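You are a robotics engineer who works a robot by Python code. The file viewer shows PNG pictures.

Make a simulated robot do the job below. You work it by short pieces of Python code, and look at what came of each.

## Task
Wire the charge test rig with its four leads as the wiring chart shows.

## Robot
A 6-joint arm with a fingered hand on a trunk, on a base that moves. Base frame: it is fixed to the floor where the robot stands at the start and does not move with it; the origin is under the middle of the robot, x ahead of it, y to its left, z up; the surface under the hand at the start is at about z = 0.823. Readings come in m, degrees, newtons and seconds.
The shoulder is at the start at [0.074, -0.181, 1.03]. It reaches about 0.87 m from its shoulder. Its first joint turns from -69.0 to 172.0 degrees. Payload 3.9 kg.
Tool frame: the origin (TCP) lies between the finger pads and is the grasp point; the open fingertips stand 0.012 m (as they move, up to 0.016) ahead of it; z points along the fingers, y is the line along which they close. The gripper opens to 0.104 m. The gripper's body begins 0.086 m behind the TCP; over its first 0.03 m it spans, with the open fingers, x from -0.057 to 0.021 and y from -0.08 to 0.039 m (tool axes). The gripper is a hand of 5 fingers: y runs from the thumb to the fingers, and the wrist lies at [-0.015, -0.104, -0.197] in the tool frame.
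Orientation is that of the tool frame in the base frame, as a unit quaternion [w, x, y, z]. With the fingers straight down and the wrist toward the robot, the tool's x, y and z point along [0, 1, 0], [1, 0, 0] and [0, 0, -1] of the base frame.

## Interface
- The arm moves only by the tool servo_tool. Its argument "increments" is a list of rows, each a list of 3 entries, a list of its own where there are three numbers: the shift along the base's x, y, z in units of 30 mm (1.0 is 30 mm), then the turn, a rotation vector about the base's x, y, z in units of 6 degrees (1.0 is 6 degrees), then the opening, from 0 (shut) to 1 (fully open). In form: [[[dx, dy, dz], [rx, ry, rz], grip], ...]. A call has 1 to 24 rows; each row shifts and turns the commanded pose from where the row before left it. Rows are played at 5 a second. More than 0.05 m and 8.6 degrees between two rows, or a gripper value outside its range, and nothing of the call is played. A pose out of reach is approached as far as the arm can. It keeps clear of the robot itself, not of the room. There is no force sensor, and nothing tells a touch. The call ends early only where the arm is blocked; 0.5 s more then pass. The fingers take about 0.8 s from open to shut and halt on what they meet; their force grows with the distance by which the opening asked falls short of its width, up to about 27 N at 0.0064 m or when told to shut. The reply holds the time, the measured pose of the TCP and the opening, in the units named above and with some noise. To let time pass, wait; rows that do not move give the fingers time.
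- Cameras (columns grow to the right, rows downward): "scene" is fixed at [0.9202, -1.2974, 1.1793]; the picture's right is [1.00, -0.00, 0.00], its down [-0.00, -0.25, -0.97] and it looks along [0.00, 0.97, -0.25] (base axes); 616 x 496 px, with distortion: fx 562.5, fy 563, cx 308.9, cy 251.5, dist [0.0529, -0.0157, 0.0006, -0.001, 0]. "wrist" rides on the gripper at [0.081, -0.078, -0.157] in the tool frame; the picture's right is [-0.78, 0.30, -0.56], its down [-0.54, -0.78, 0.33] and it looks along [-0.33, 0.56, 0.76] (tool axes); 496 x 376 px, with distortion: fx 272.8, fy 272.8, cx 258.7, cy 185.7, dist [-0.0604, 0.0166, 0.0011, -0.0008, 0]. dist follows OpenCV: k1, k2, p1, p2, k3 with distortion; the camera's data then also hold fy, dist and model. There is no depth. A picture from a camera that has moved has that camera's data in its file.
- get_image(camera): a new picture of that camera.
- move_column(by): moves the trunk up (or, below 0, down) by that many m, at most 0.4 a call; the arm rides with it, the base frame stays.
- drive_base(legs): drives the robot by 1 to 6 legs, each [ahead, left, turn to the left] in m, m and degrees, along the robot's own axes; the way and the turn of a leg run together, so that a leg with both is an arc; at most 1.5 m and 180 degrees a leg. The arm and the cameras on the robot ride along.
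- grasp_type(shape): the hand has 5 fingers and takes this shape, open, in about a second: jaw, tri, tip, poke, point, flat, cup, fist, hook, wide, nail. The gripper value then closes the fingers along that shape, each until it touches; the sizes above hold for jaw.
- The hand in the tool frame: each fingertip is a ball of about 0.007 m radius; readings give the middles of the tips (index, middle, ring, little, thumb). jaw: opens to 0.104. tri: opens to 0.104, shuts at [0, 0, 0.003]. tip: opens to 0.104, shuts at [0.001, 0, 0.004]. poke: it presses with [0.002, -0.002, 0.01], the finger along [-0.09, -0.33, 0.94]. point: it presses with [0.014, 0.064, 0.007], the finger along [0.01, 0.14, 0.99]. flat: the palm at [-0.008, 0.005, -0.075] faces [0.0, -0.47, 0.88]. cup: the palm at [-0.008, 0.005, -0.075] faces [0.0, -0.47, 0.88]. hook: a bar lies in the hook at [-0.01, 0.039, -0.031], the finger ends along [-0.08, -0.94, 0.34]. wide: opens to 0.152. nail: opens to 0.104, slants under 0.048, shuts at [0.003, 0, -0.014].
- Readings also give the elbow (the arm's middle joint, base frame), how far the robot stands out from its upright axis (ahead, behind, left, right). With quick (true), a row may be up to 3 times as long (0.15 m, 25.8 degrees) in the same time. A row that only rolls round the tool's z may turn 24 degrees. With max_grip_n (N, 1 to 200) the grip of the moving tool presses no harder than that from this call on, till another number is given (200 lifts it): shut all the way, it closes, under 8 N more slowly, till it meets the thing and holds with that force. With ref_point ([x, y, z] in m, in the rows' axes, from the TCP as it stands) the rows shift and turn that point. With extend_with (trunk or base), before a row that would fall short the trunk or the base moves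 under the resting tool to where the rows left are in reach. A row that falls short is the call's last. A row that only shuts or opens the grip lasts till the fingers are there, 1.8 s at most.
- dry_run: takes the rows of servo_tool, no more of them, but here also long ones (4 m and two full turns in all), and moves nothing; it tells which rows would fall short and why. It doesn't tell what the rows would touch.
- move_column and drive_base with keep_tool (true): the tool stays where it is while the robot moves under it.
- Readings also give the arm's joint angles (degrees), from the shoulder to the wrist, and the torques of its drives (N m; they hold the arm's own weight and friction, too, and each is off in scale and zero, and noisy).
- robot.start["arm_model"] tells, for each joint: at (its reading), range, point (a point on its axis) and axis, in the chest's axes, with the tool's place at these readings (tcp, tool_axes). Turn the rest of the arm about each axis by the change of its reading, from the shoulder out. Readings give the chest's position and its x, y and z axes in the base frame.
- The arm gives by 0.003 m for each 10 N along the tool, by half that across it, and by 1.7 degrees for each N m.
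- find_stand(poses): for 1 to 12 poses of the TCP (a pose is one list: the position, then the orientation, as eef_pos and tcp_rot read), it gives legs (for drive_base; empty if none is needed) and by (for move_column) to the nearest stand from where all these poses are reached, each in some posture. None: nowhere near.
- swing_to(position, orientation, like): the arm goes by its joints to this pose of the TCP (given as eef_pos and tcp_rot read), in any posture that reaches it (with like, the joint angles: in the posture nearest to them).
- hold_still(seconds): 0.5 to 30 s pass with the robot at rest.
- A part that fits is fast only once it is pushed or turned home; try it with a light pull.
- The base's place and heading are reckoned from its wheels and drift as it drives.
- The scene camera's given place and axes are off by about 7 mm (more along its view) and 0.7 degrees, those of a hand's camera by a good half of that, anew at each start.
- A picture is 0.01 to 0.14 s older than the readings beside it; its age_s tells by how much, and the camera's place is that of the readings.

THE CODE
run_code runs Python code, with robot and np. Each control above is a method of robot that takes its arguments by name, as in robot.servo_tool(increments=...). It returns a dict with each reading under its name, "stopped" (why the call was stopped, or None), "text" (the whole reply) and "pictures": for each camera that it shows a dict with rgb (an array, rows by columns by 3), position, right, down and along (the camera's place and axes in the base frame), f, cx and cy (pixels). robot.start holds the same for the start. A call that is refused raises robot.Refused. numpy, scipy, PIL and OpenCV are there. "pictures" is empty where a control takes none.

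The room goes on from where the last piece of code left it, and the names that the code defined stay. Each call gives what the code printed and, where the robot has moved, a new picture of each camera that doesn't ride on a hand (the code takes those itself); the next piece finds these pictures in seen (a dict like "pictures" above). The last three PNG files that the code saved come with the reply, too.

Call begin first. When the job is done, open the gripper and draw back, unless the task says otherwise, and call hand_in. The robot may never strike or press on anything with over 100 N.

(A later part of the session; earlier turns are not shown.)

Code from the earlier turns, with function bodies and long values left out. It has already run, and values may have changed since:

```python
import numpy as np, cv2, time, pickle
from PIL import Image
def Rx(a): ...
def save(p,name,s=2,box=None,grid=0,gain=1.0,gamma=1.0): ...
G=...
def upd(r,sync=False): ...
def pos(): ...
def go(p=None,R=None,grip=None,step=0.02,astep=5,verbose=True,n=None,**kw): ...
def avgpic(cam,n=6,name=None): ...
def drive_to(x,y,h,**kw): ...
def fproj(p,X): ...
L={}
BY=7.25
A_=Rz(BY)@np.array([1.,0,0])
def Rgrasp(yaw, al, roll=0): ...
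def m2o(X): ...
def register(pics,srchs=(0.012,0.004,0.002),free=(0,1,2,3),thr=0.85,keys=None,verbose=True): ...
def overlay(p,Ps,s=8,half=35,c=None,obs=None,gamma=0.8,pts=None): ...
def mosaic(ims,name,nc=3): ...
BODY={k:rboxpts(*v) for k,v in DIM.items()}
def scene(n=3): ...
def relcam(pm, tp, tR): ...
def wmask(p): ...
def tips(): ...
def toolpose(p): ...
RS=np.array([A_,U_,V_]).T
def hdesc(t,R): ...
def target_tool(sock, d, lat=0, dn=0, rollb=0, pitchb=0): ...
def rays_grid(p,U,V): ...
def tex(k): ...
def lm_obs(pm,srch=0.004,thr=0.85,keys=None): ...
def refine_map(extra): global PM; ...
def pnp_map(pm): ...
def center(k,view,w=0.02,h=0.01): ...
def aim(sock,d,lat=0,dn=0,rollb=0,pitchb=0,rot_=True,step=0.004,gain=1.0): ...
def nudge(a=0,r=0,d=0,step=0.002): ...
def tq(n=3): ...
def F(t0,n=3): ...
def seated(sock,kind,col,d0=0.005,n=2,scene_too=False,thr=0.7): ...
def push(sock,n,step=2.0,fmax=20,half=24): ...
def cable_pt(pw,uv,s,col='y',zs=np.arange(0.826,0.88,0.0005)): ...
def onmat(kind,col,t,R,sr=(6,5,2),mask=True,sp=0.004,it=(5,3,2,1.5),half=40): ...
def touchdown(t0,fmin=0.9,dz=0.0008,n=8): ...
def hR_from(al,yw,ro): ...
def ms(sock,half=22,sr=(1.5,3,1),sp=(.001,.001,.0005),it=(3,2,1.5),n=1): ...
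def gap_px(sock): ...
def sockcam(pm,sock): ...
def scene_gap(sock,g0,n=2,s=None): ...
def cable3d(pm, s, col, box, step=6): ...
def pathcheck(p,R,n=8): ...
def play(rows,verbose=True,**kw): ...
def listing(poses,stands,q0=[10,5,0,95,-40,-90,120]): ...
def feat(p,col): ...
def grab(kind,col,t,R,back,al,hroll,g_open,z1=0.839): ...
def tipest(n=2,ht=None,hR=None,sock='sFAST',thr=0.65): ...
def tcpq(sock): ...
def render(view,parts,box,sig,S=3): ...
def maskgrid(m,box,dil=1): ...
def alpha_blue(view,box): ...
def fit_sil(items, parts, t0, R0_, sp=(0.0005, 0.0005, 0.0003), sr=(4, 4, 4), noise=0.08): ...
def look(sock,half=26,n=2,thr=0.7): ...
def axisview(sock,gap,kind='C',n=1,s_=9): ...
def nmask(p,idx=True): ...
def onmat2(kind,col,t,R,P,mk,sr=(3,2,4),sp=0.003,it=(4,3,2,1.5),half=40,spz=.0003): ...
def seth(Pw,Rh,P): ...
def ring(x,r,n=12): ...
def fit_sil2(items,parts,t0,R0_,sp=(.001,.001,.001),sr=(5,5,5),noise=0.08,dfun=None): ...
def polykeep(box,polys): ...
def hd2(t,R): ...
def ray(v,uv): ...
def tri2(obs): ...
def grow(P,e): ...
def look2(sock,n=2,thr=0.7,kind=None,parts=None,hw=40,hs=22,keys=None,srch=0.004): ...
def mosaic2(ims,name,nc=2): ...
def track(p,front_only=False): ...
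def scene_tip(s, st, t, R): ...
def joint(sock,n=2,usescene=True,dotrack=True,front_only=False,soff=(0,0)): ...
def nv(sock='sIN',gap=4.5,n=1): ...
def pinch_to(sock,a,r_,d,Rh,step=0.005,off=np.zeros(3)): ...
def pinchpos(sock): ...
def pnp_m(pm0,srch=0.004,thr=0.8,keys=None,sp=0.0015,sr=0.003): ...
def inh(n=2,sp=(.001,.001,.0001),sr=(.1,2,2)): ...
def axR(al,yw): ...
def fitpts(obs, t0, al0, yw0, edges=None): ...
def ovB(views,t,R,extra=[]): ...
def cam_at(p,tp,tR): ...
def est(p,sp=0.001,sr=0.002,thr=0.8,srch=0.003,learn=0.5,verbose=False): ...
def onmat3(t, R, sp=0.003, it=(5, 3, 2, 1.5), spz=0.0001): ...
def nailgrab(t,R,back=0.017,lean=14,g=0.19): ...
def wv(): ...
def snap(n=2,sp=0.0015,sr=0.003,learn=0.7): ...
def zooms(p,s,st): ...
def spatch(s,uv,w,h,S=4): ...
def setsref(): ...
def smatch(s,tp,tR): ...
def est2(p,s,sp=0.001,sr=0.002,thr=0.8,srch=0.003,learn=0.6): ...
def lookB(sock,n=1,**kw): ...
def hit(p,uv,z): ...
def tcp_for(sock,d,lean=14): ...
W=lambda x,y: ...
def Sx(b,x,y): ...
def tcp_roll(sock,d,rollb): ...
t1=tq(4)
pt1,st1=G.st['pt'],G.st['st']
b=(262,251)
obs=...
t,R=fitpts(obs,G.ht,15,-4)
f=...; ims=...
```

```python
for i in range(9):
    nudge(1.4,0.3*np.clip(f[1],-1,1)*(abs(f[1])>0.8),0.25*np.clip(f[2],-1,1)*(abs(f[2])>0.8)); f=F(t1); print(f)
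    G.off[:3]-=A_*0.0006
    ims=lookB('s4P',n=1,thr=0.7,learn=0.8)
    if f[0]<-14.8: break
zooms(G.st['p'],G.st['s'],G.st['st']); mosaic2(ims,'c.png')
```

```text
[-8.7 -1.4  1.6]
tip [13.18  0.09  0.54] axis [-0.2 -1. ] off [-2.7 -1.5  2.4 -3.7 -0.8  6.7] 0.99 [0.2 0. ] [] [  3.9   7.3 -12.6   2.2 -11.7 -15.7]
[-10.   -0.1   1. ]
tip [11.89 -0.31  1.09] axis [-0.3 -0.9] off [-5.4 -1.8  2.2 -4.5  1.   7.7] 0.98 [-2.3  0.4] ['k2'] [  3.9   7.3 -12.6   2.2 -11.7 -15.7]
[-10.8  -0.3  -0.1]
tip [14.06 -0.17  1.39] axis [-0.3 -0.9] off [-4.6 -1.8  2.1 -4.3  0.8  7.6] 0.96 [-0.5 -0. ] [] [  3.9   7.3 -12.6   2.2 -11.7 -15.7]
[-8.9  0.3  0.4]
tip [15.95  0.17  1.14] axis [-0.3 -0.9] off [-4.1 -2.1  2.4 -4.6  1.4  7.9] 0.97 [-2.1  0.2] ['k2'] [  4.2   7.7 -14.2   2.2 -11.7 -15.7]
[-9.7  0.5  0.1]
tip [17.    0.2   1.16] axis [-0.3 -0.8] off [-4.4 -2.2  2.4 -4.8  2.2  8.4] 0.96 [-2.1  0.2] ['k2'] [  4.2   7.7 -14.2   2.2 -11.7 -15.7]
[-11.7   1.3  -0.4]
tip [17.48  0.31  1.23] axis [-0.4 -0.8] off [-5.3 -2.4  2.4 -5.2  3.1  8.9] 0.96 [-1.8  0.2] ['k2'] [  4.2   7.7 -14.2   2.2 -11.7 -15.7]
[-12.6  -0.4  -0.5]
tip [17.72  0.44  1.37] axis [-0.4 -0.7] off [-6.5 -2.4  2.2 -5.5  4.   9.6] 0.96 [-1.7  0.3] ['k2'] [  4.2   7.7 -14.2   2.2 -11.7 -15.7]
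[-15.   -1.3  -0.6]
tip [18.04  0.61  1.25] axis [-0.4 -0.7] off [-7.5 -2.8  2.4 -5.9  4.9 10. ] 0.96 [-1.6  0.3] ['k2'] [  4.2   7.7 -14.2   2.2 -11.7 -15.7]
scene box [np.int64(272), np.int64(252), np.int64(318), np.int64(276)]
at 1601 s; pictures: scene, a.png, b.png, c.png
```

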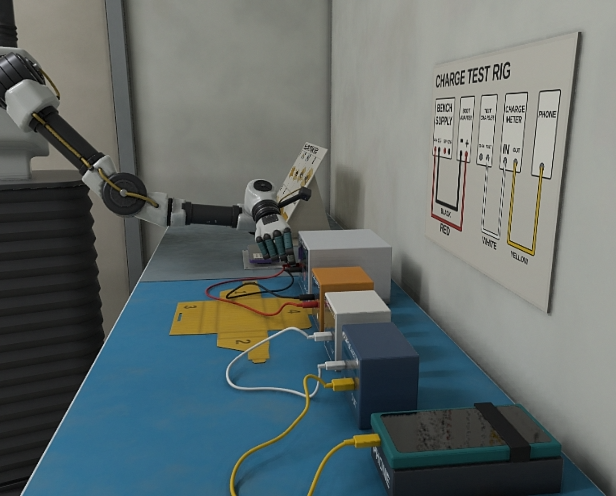

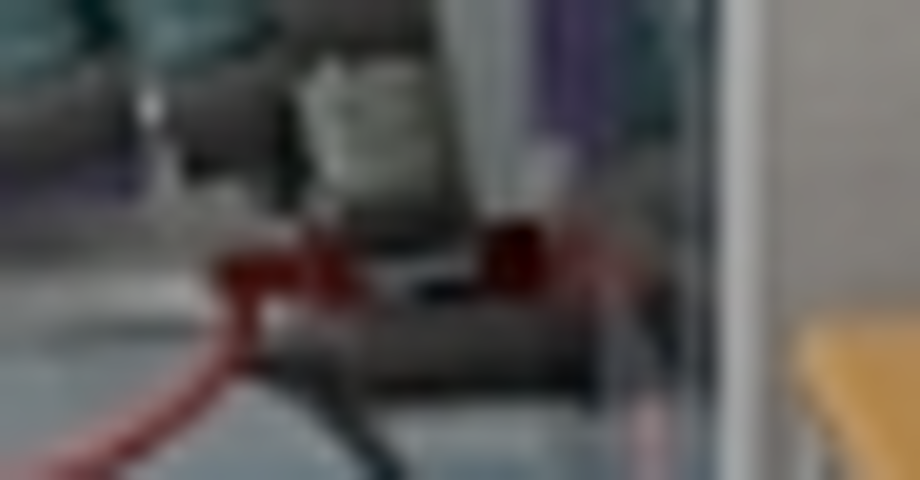

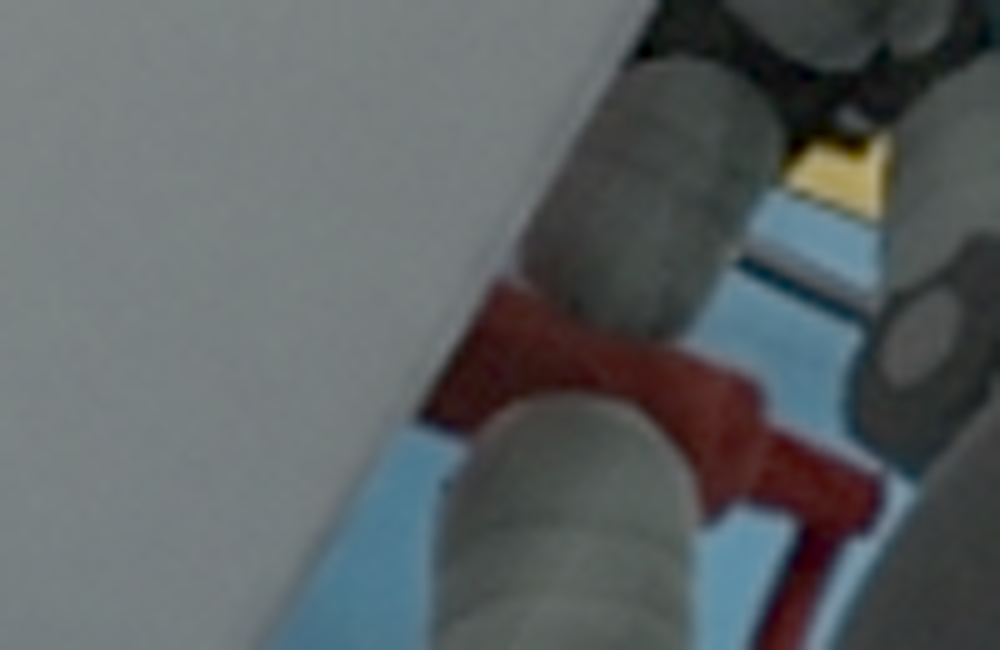

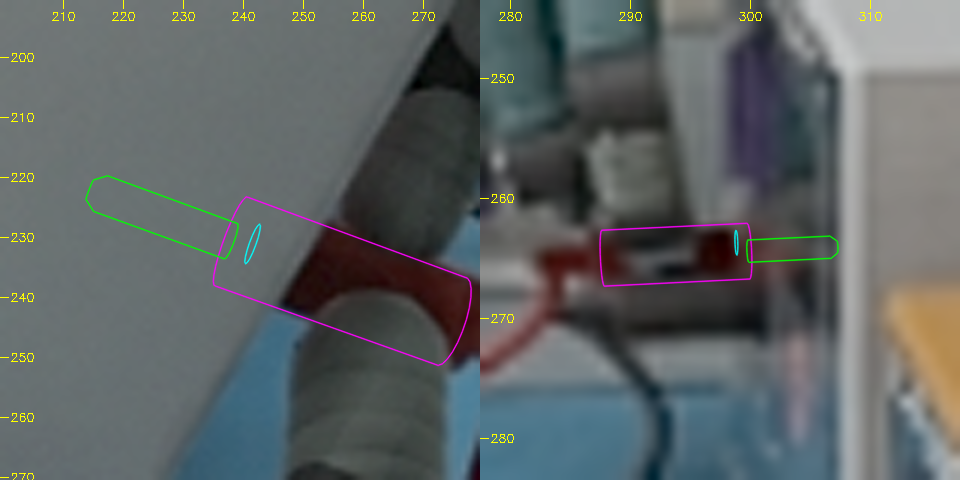

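```python
nudge(1.0,0,0); print(F(t1))
for i in range(10):
    nudge(-1.5,0.,0.); f=F(t1); print(f)
    if f[0]>2.0: break
s=scene(3); i0=save(s,None,10,[272,252,318,276],gamma=.7); w0=wv()
print('again')
for i in range(8):
    nudge(2,0.0,0.0); f=F(t1); print(f)
    if f[0]<-12: break
s=scene(3); i1=save(s,None,10,[272,252,318,276],gamma=.7); w1=wv()
for i in range(7):
    nudge(-2,0,0); f=F(t1); print(f)
    if f[0]>-3.5: break
mosaic2([w0,w1,i0,i1],'c.png',2)
```

```text
[-16.6  -1.9   0.5]
[-15.3  -1.5  -0.5]
[-11.1   1.3  -0.2]
[-8.9  0.8  1.4]
[-6.8  1.3  2. ]
[-4.6  2.   1. ]
[-1.9  1.2  0.9]
[1.  2.7 2.4]
[4.8 3.3 1.5]
[  4.2   7.7 -14.2   3.7 -11.6 -15.1] 0.0024
again
[ 0.   2.6 -0.4]
[-3.2  2.3 -0.7]
[-7.   0.9 -1.1]
[-9.8  0.  -1.7]
[-13.5   0.4  -1.9]
[  3.8   7.9 -12.5   1.9 -12.2 -14.8] 0.0034
[-10.4   0.2  -1.8]
[-4.4  2.1 -0.8]
[-1.8  2.8 -0.6]
at 1633 s; pictures: scene, c.png
```

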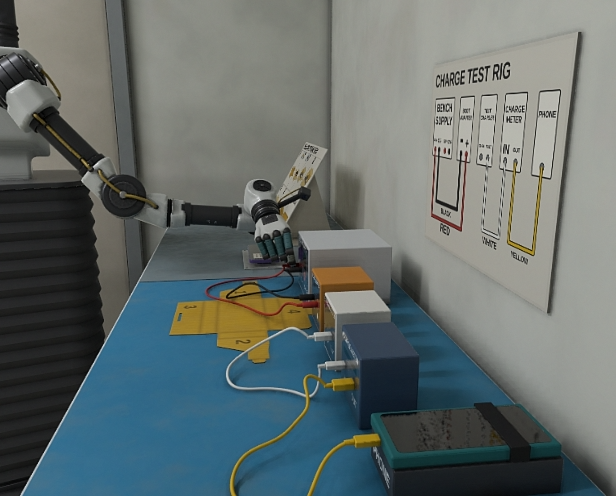

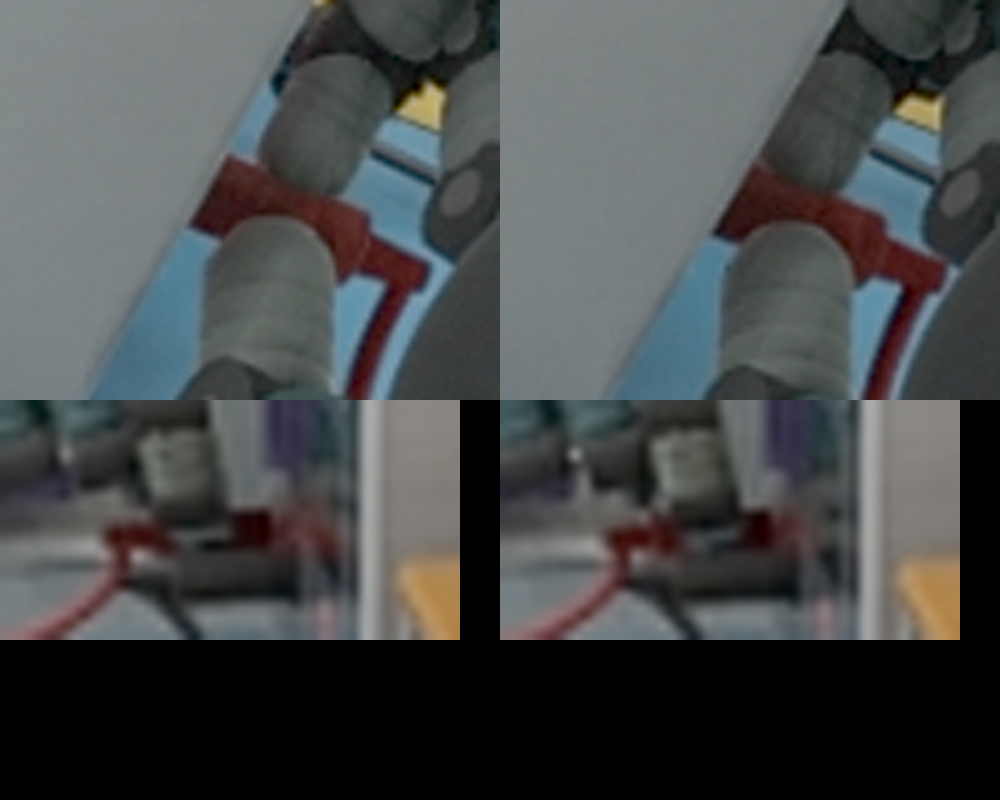

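```python
go(grip=0.17,n=5,verbose=False); print(F(t1))
up=-G.T[0]@RS@Rx(-15)@np.array([0,0,1.])
go(G.cp+up*0.025-G.T[0]@A_*0.003,step=0.005,verbose=False)
Rn=G.T[0]@Rgrasp(BY,14,0); tg=m2o(np.array([0.832,-0.175,0.912])); o=pathcheck(tg,Rn)
assert o[:,-1].max()<1
go(G.cp+[0,0,0.015]-G.T[0]@A_*0.015,step=0.008,verbose=False)
go(tg,Rn,step=0.01,astep=4)
p=avgpic('wrist',4); s=scene(3)
save(p,'a.png',2); save(s,'b.png',5,[160,200,360,380],gamma=.8)
T=register([p],srchs=(0.006,0.003),thr=0.8); G.off=np.zeros(6)
tp,tR,ob=est(p,sp=.003,sr=.005,learn=1,srch=0.004,thr=0.78,verbose=True); pm=cam_at(p,tp,tR); ims=[]
for k in ('s4P','s4M'):
    ims.append(overlay(pm,[BODY['B']@RS.T+L[k]['X']],8,32,c=fproj(pm,(L[k]['X']-A_*0.012)[None])[0],gamma=0.5))
mosaic2(ims,'c.png',2)
```

```text
[0.5 1.3 0.7]
min [  20.   19.   60.  -42. -101.   99.    0.] max [ 33.  35.  88.  -5. -87. 105.   0.]
t 1641.2 pos [ 0.8294 -0.1831  0.9128] err mm [-0.3  0.   1.2] deg [-0.3  0.2 -0.4] w 0.018 q [19.9, 35.4, 0.0, 89.2, -5.4, -102.6, 100.1] stop None
[['tbM', 'tPTER', 's12P', 't12M', 't12P', 'tBEN', 'tCH', 'tPLY', 'd4', 'c4']] dx mm [ 0.1274  1.3556 -1.2077] yaw -0.19119657148559657 rms px 0.13491140602787857
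[['tbM', 'tPTER', 's12P', 't12M', 't12P', 'tBEN', 'tCH', 'tPLY', 'd4', 'c4']] dx mm [ 0.0124 -0.0436 -0.0435] yaw -0.0005654330589322797 rms px 0.13541883536192498
[('tbM', 0.2), ('tPTER', 0.1), ('s12P', 0.4), ('t12M', 0.1), ('t12P', 0.3), ('tBEN', 0.3), ('tCH', 0.3), ('tPLY', 0.1), ('d4', 0.2)]
at 1641 s; pictures: scene, a.png, b.png, c.png
```

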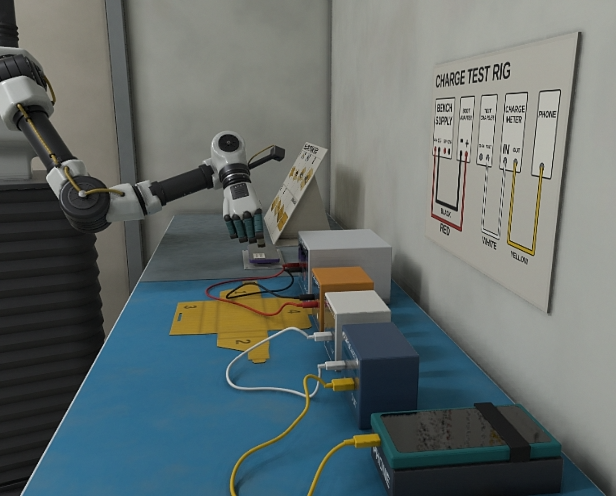

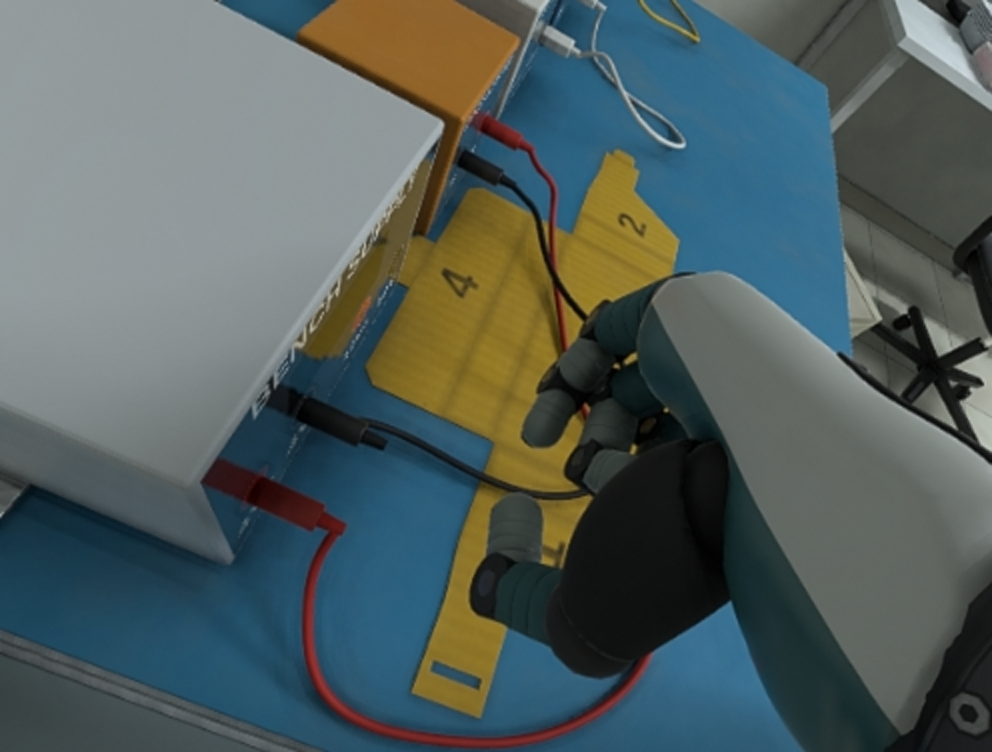

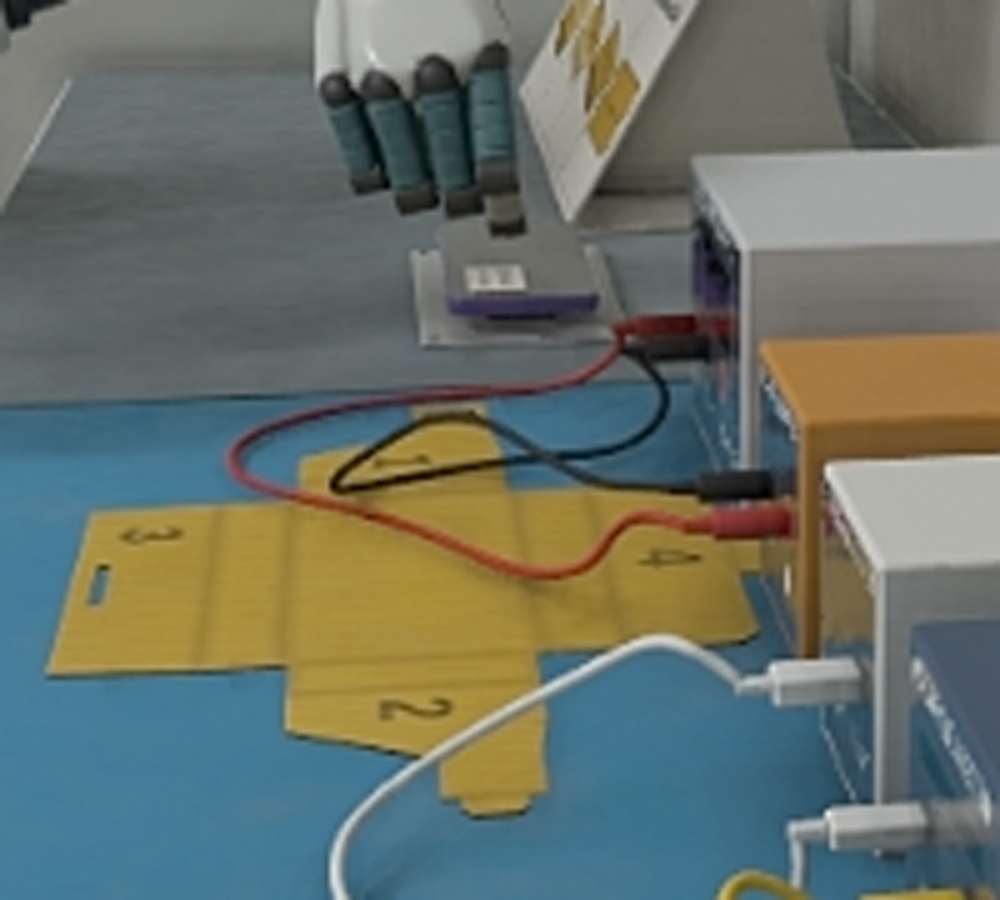

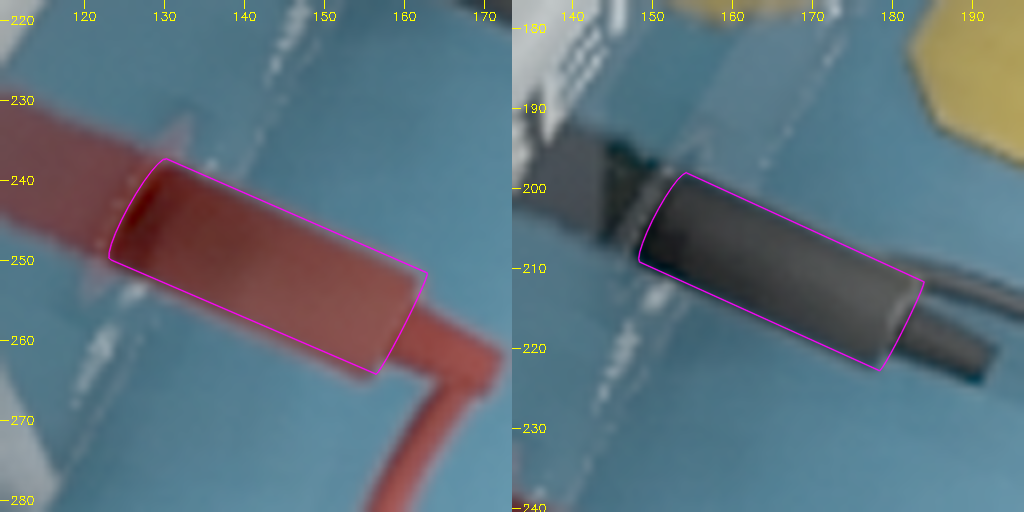

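```python
Rn=Rgrasp(25,20,0); tg=np.array([0.79,-0.14,0.99]); o=pathcheck(tg,Rn)
assert o[:,-1].max()<1
go(tg,Rn,step=0.015,astep=5,verbose=False)
Rn=Rgrasp(62,14,0); tg=np.array([0.72,-0.03,0.99]); o=pathcheck(tg,Rn)
assert o[:,-1].max()<1
go(tg,Rn,step=0.02,astep=5,verbose=False)
r=drive_to(0.17,-0.25,16)
p=avgpic('wrist',4); save(p,'a.png',2.5 if False else 2)
s=scene(4); save(s,'b.png',4,[420,25,600,320],gamma=.9)
s0=robot.start['pictures']['scene']['rgb'].astype(np.float32); s1=s['rgb'].astype(np.float32)
Image.fromarray(np.clip(np.concatenate([s0[130:496,100:600],s1[130:496,100:600]],1),0,255).astype(np.uint8)).resize((1600,586),Image.LANCZOS).save('c.png')
```

```text
min [   6.   36.   92.   -4. -105.  100.    0.] max [  18.   51.  117.   13. -102.  105.    0.]
min [   1.   44.  120.   14. -103.   78.    0.] max [   5.   52.  135.   17. -101.  103.    0.]
base [0.1785, -0.2428, 15.7] None []
t 1650.0 pos [ 0.6685 -0.4917  0.991 ] err mm [0. 0. 0.] deg [0. 0. 0.] w 0.018 q [2.5, 44.0, 0.0, 135.1, 16.7, -102.7, 77.6] stop None
at 1650 s; pictures: scene, a.png, b.png, c.png
```

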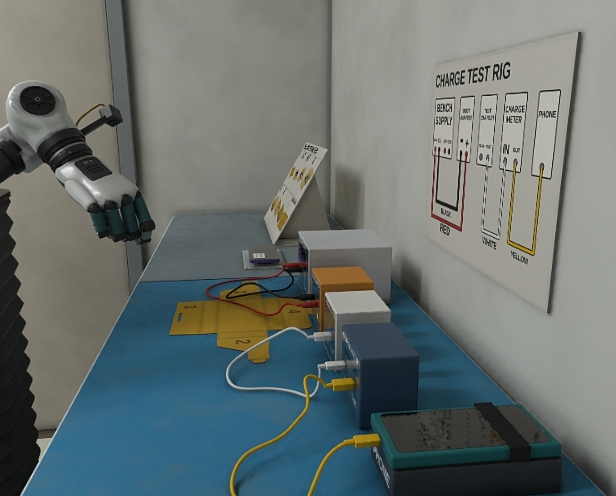

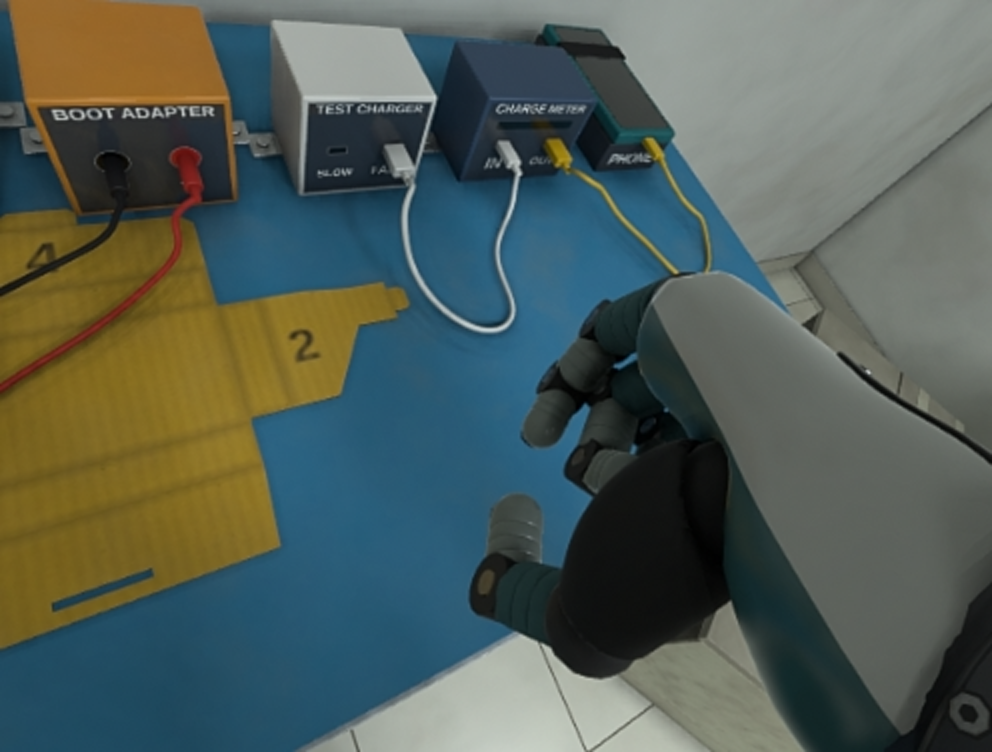

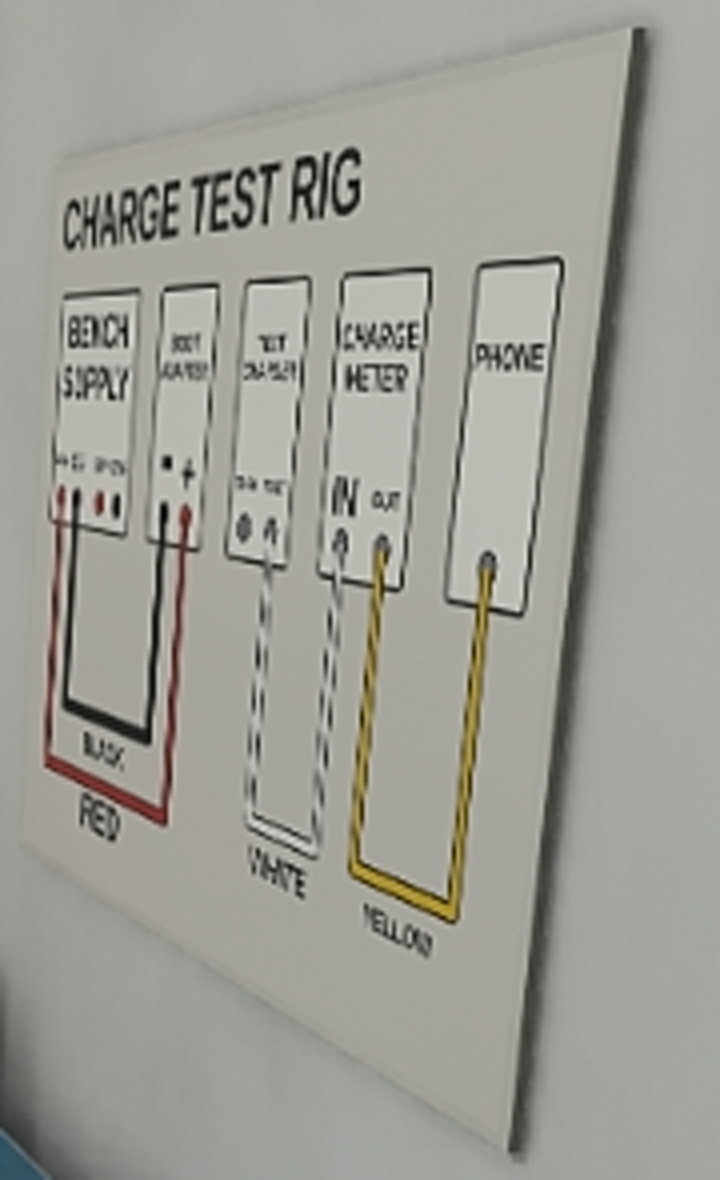

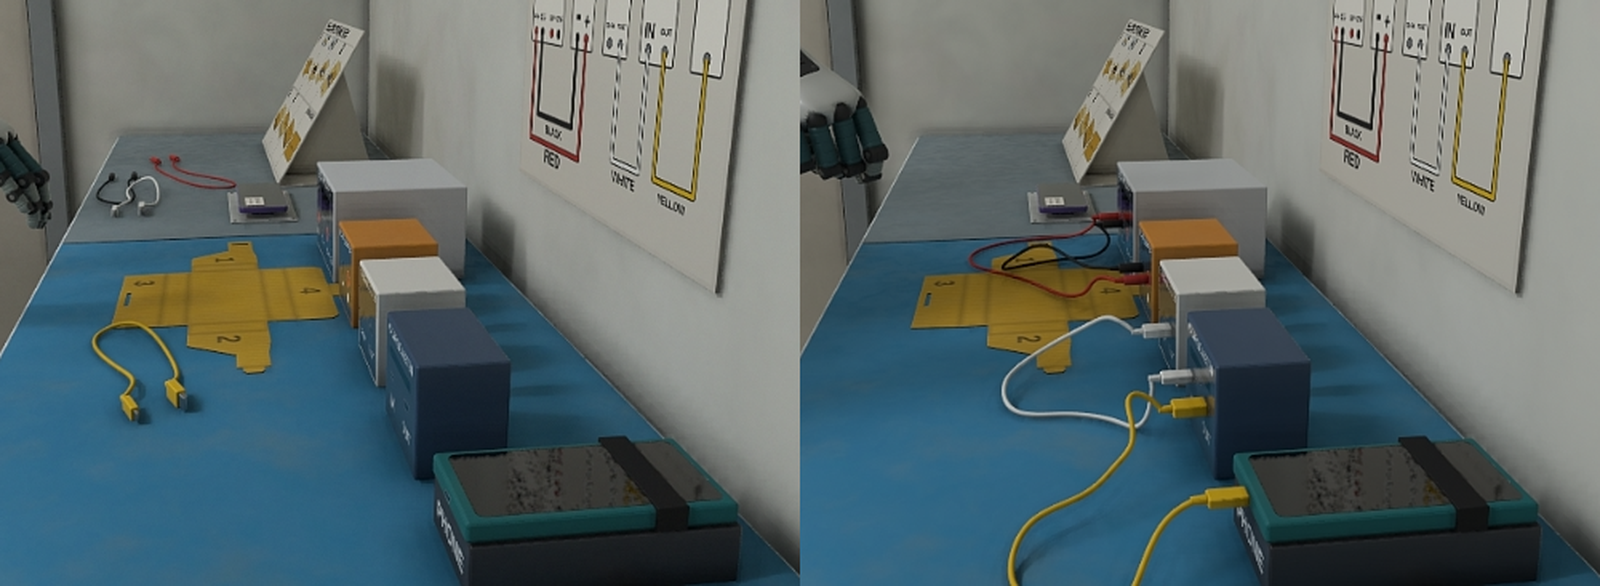

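```python
go(grip=1.0,n=5,verbose=False)
r=drive_to(0.08,-0.25,16)
sa=scene(4); r=robot.hold_still(seconds=8); upd(r); s=scene(4)
ims=[]
for k in ('s4M','bP','sFAST','sIN','sOUT','sPH'):
    c=fproj(s,(L[k]['X']-A_*0.012)[None])[0].astype(int); bx=[c[0]-25,c[1]-17,c[0]+25,c[1]+17]
    ims.append(save(s,None,10,bx,gamma=.75))
    print(k,'change',np.round(np.abs(s['rgb'][bx[1]:bx[3],bx[0]:bx[2]]-sa['rgb'][bx[1]:bx[3],bx[0]:bx[2]]).mean(),2))
mosaic(ims,'c.png'); print(G.r['grip_width'],pos())
```

```text
base [0.0771, -0.2494, 15.6] None []
t 1657.7 pos [ 0.5701 -0.5024  0.9916] err mm [0. 0. 0.] deg [0. 0. 0.] w 0.099 q [2.5, 43.9, 0.0, 135.2, 16.6, -102.7, 77.6] stop None
s4M change 0.44
bP change 0.47
sFAST change 0.44
sIN change 0.43
sOUT change 0.42
sPH change 0.42
0.099 [ 0.5712 -0.5012  0.9904]
at 1666 s; pictures: scene, c.png
```

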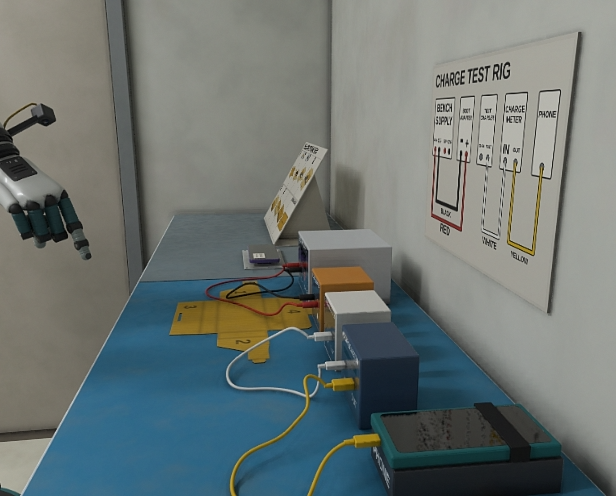

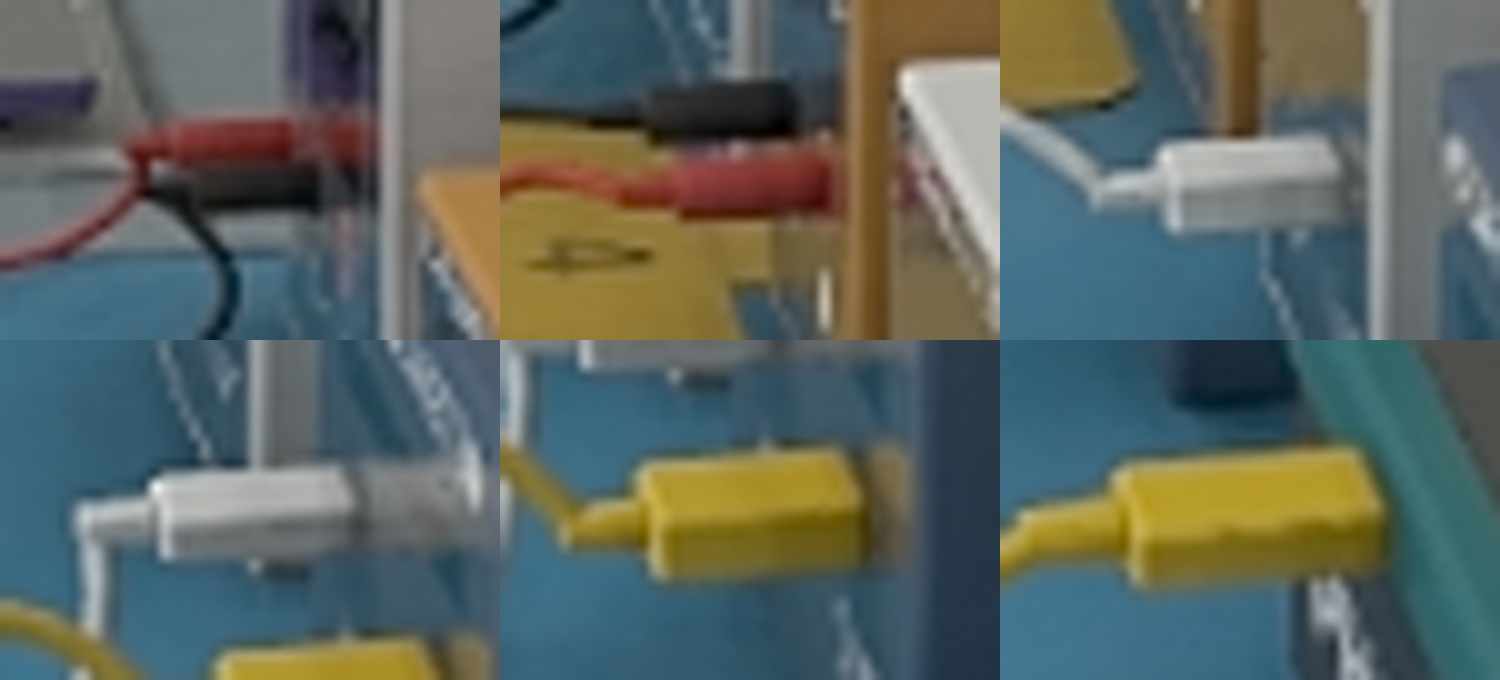

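Request:
hand_in()

```text
Handed in.
```

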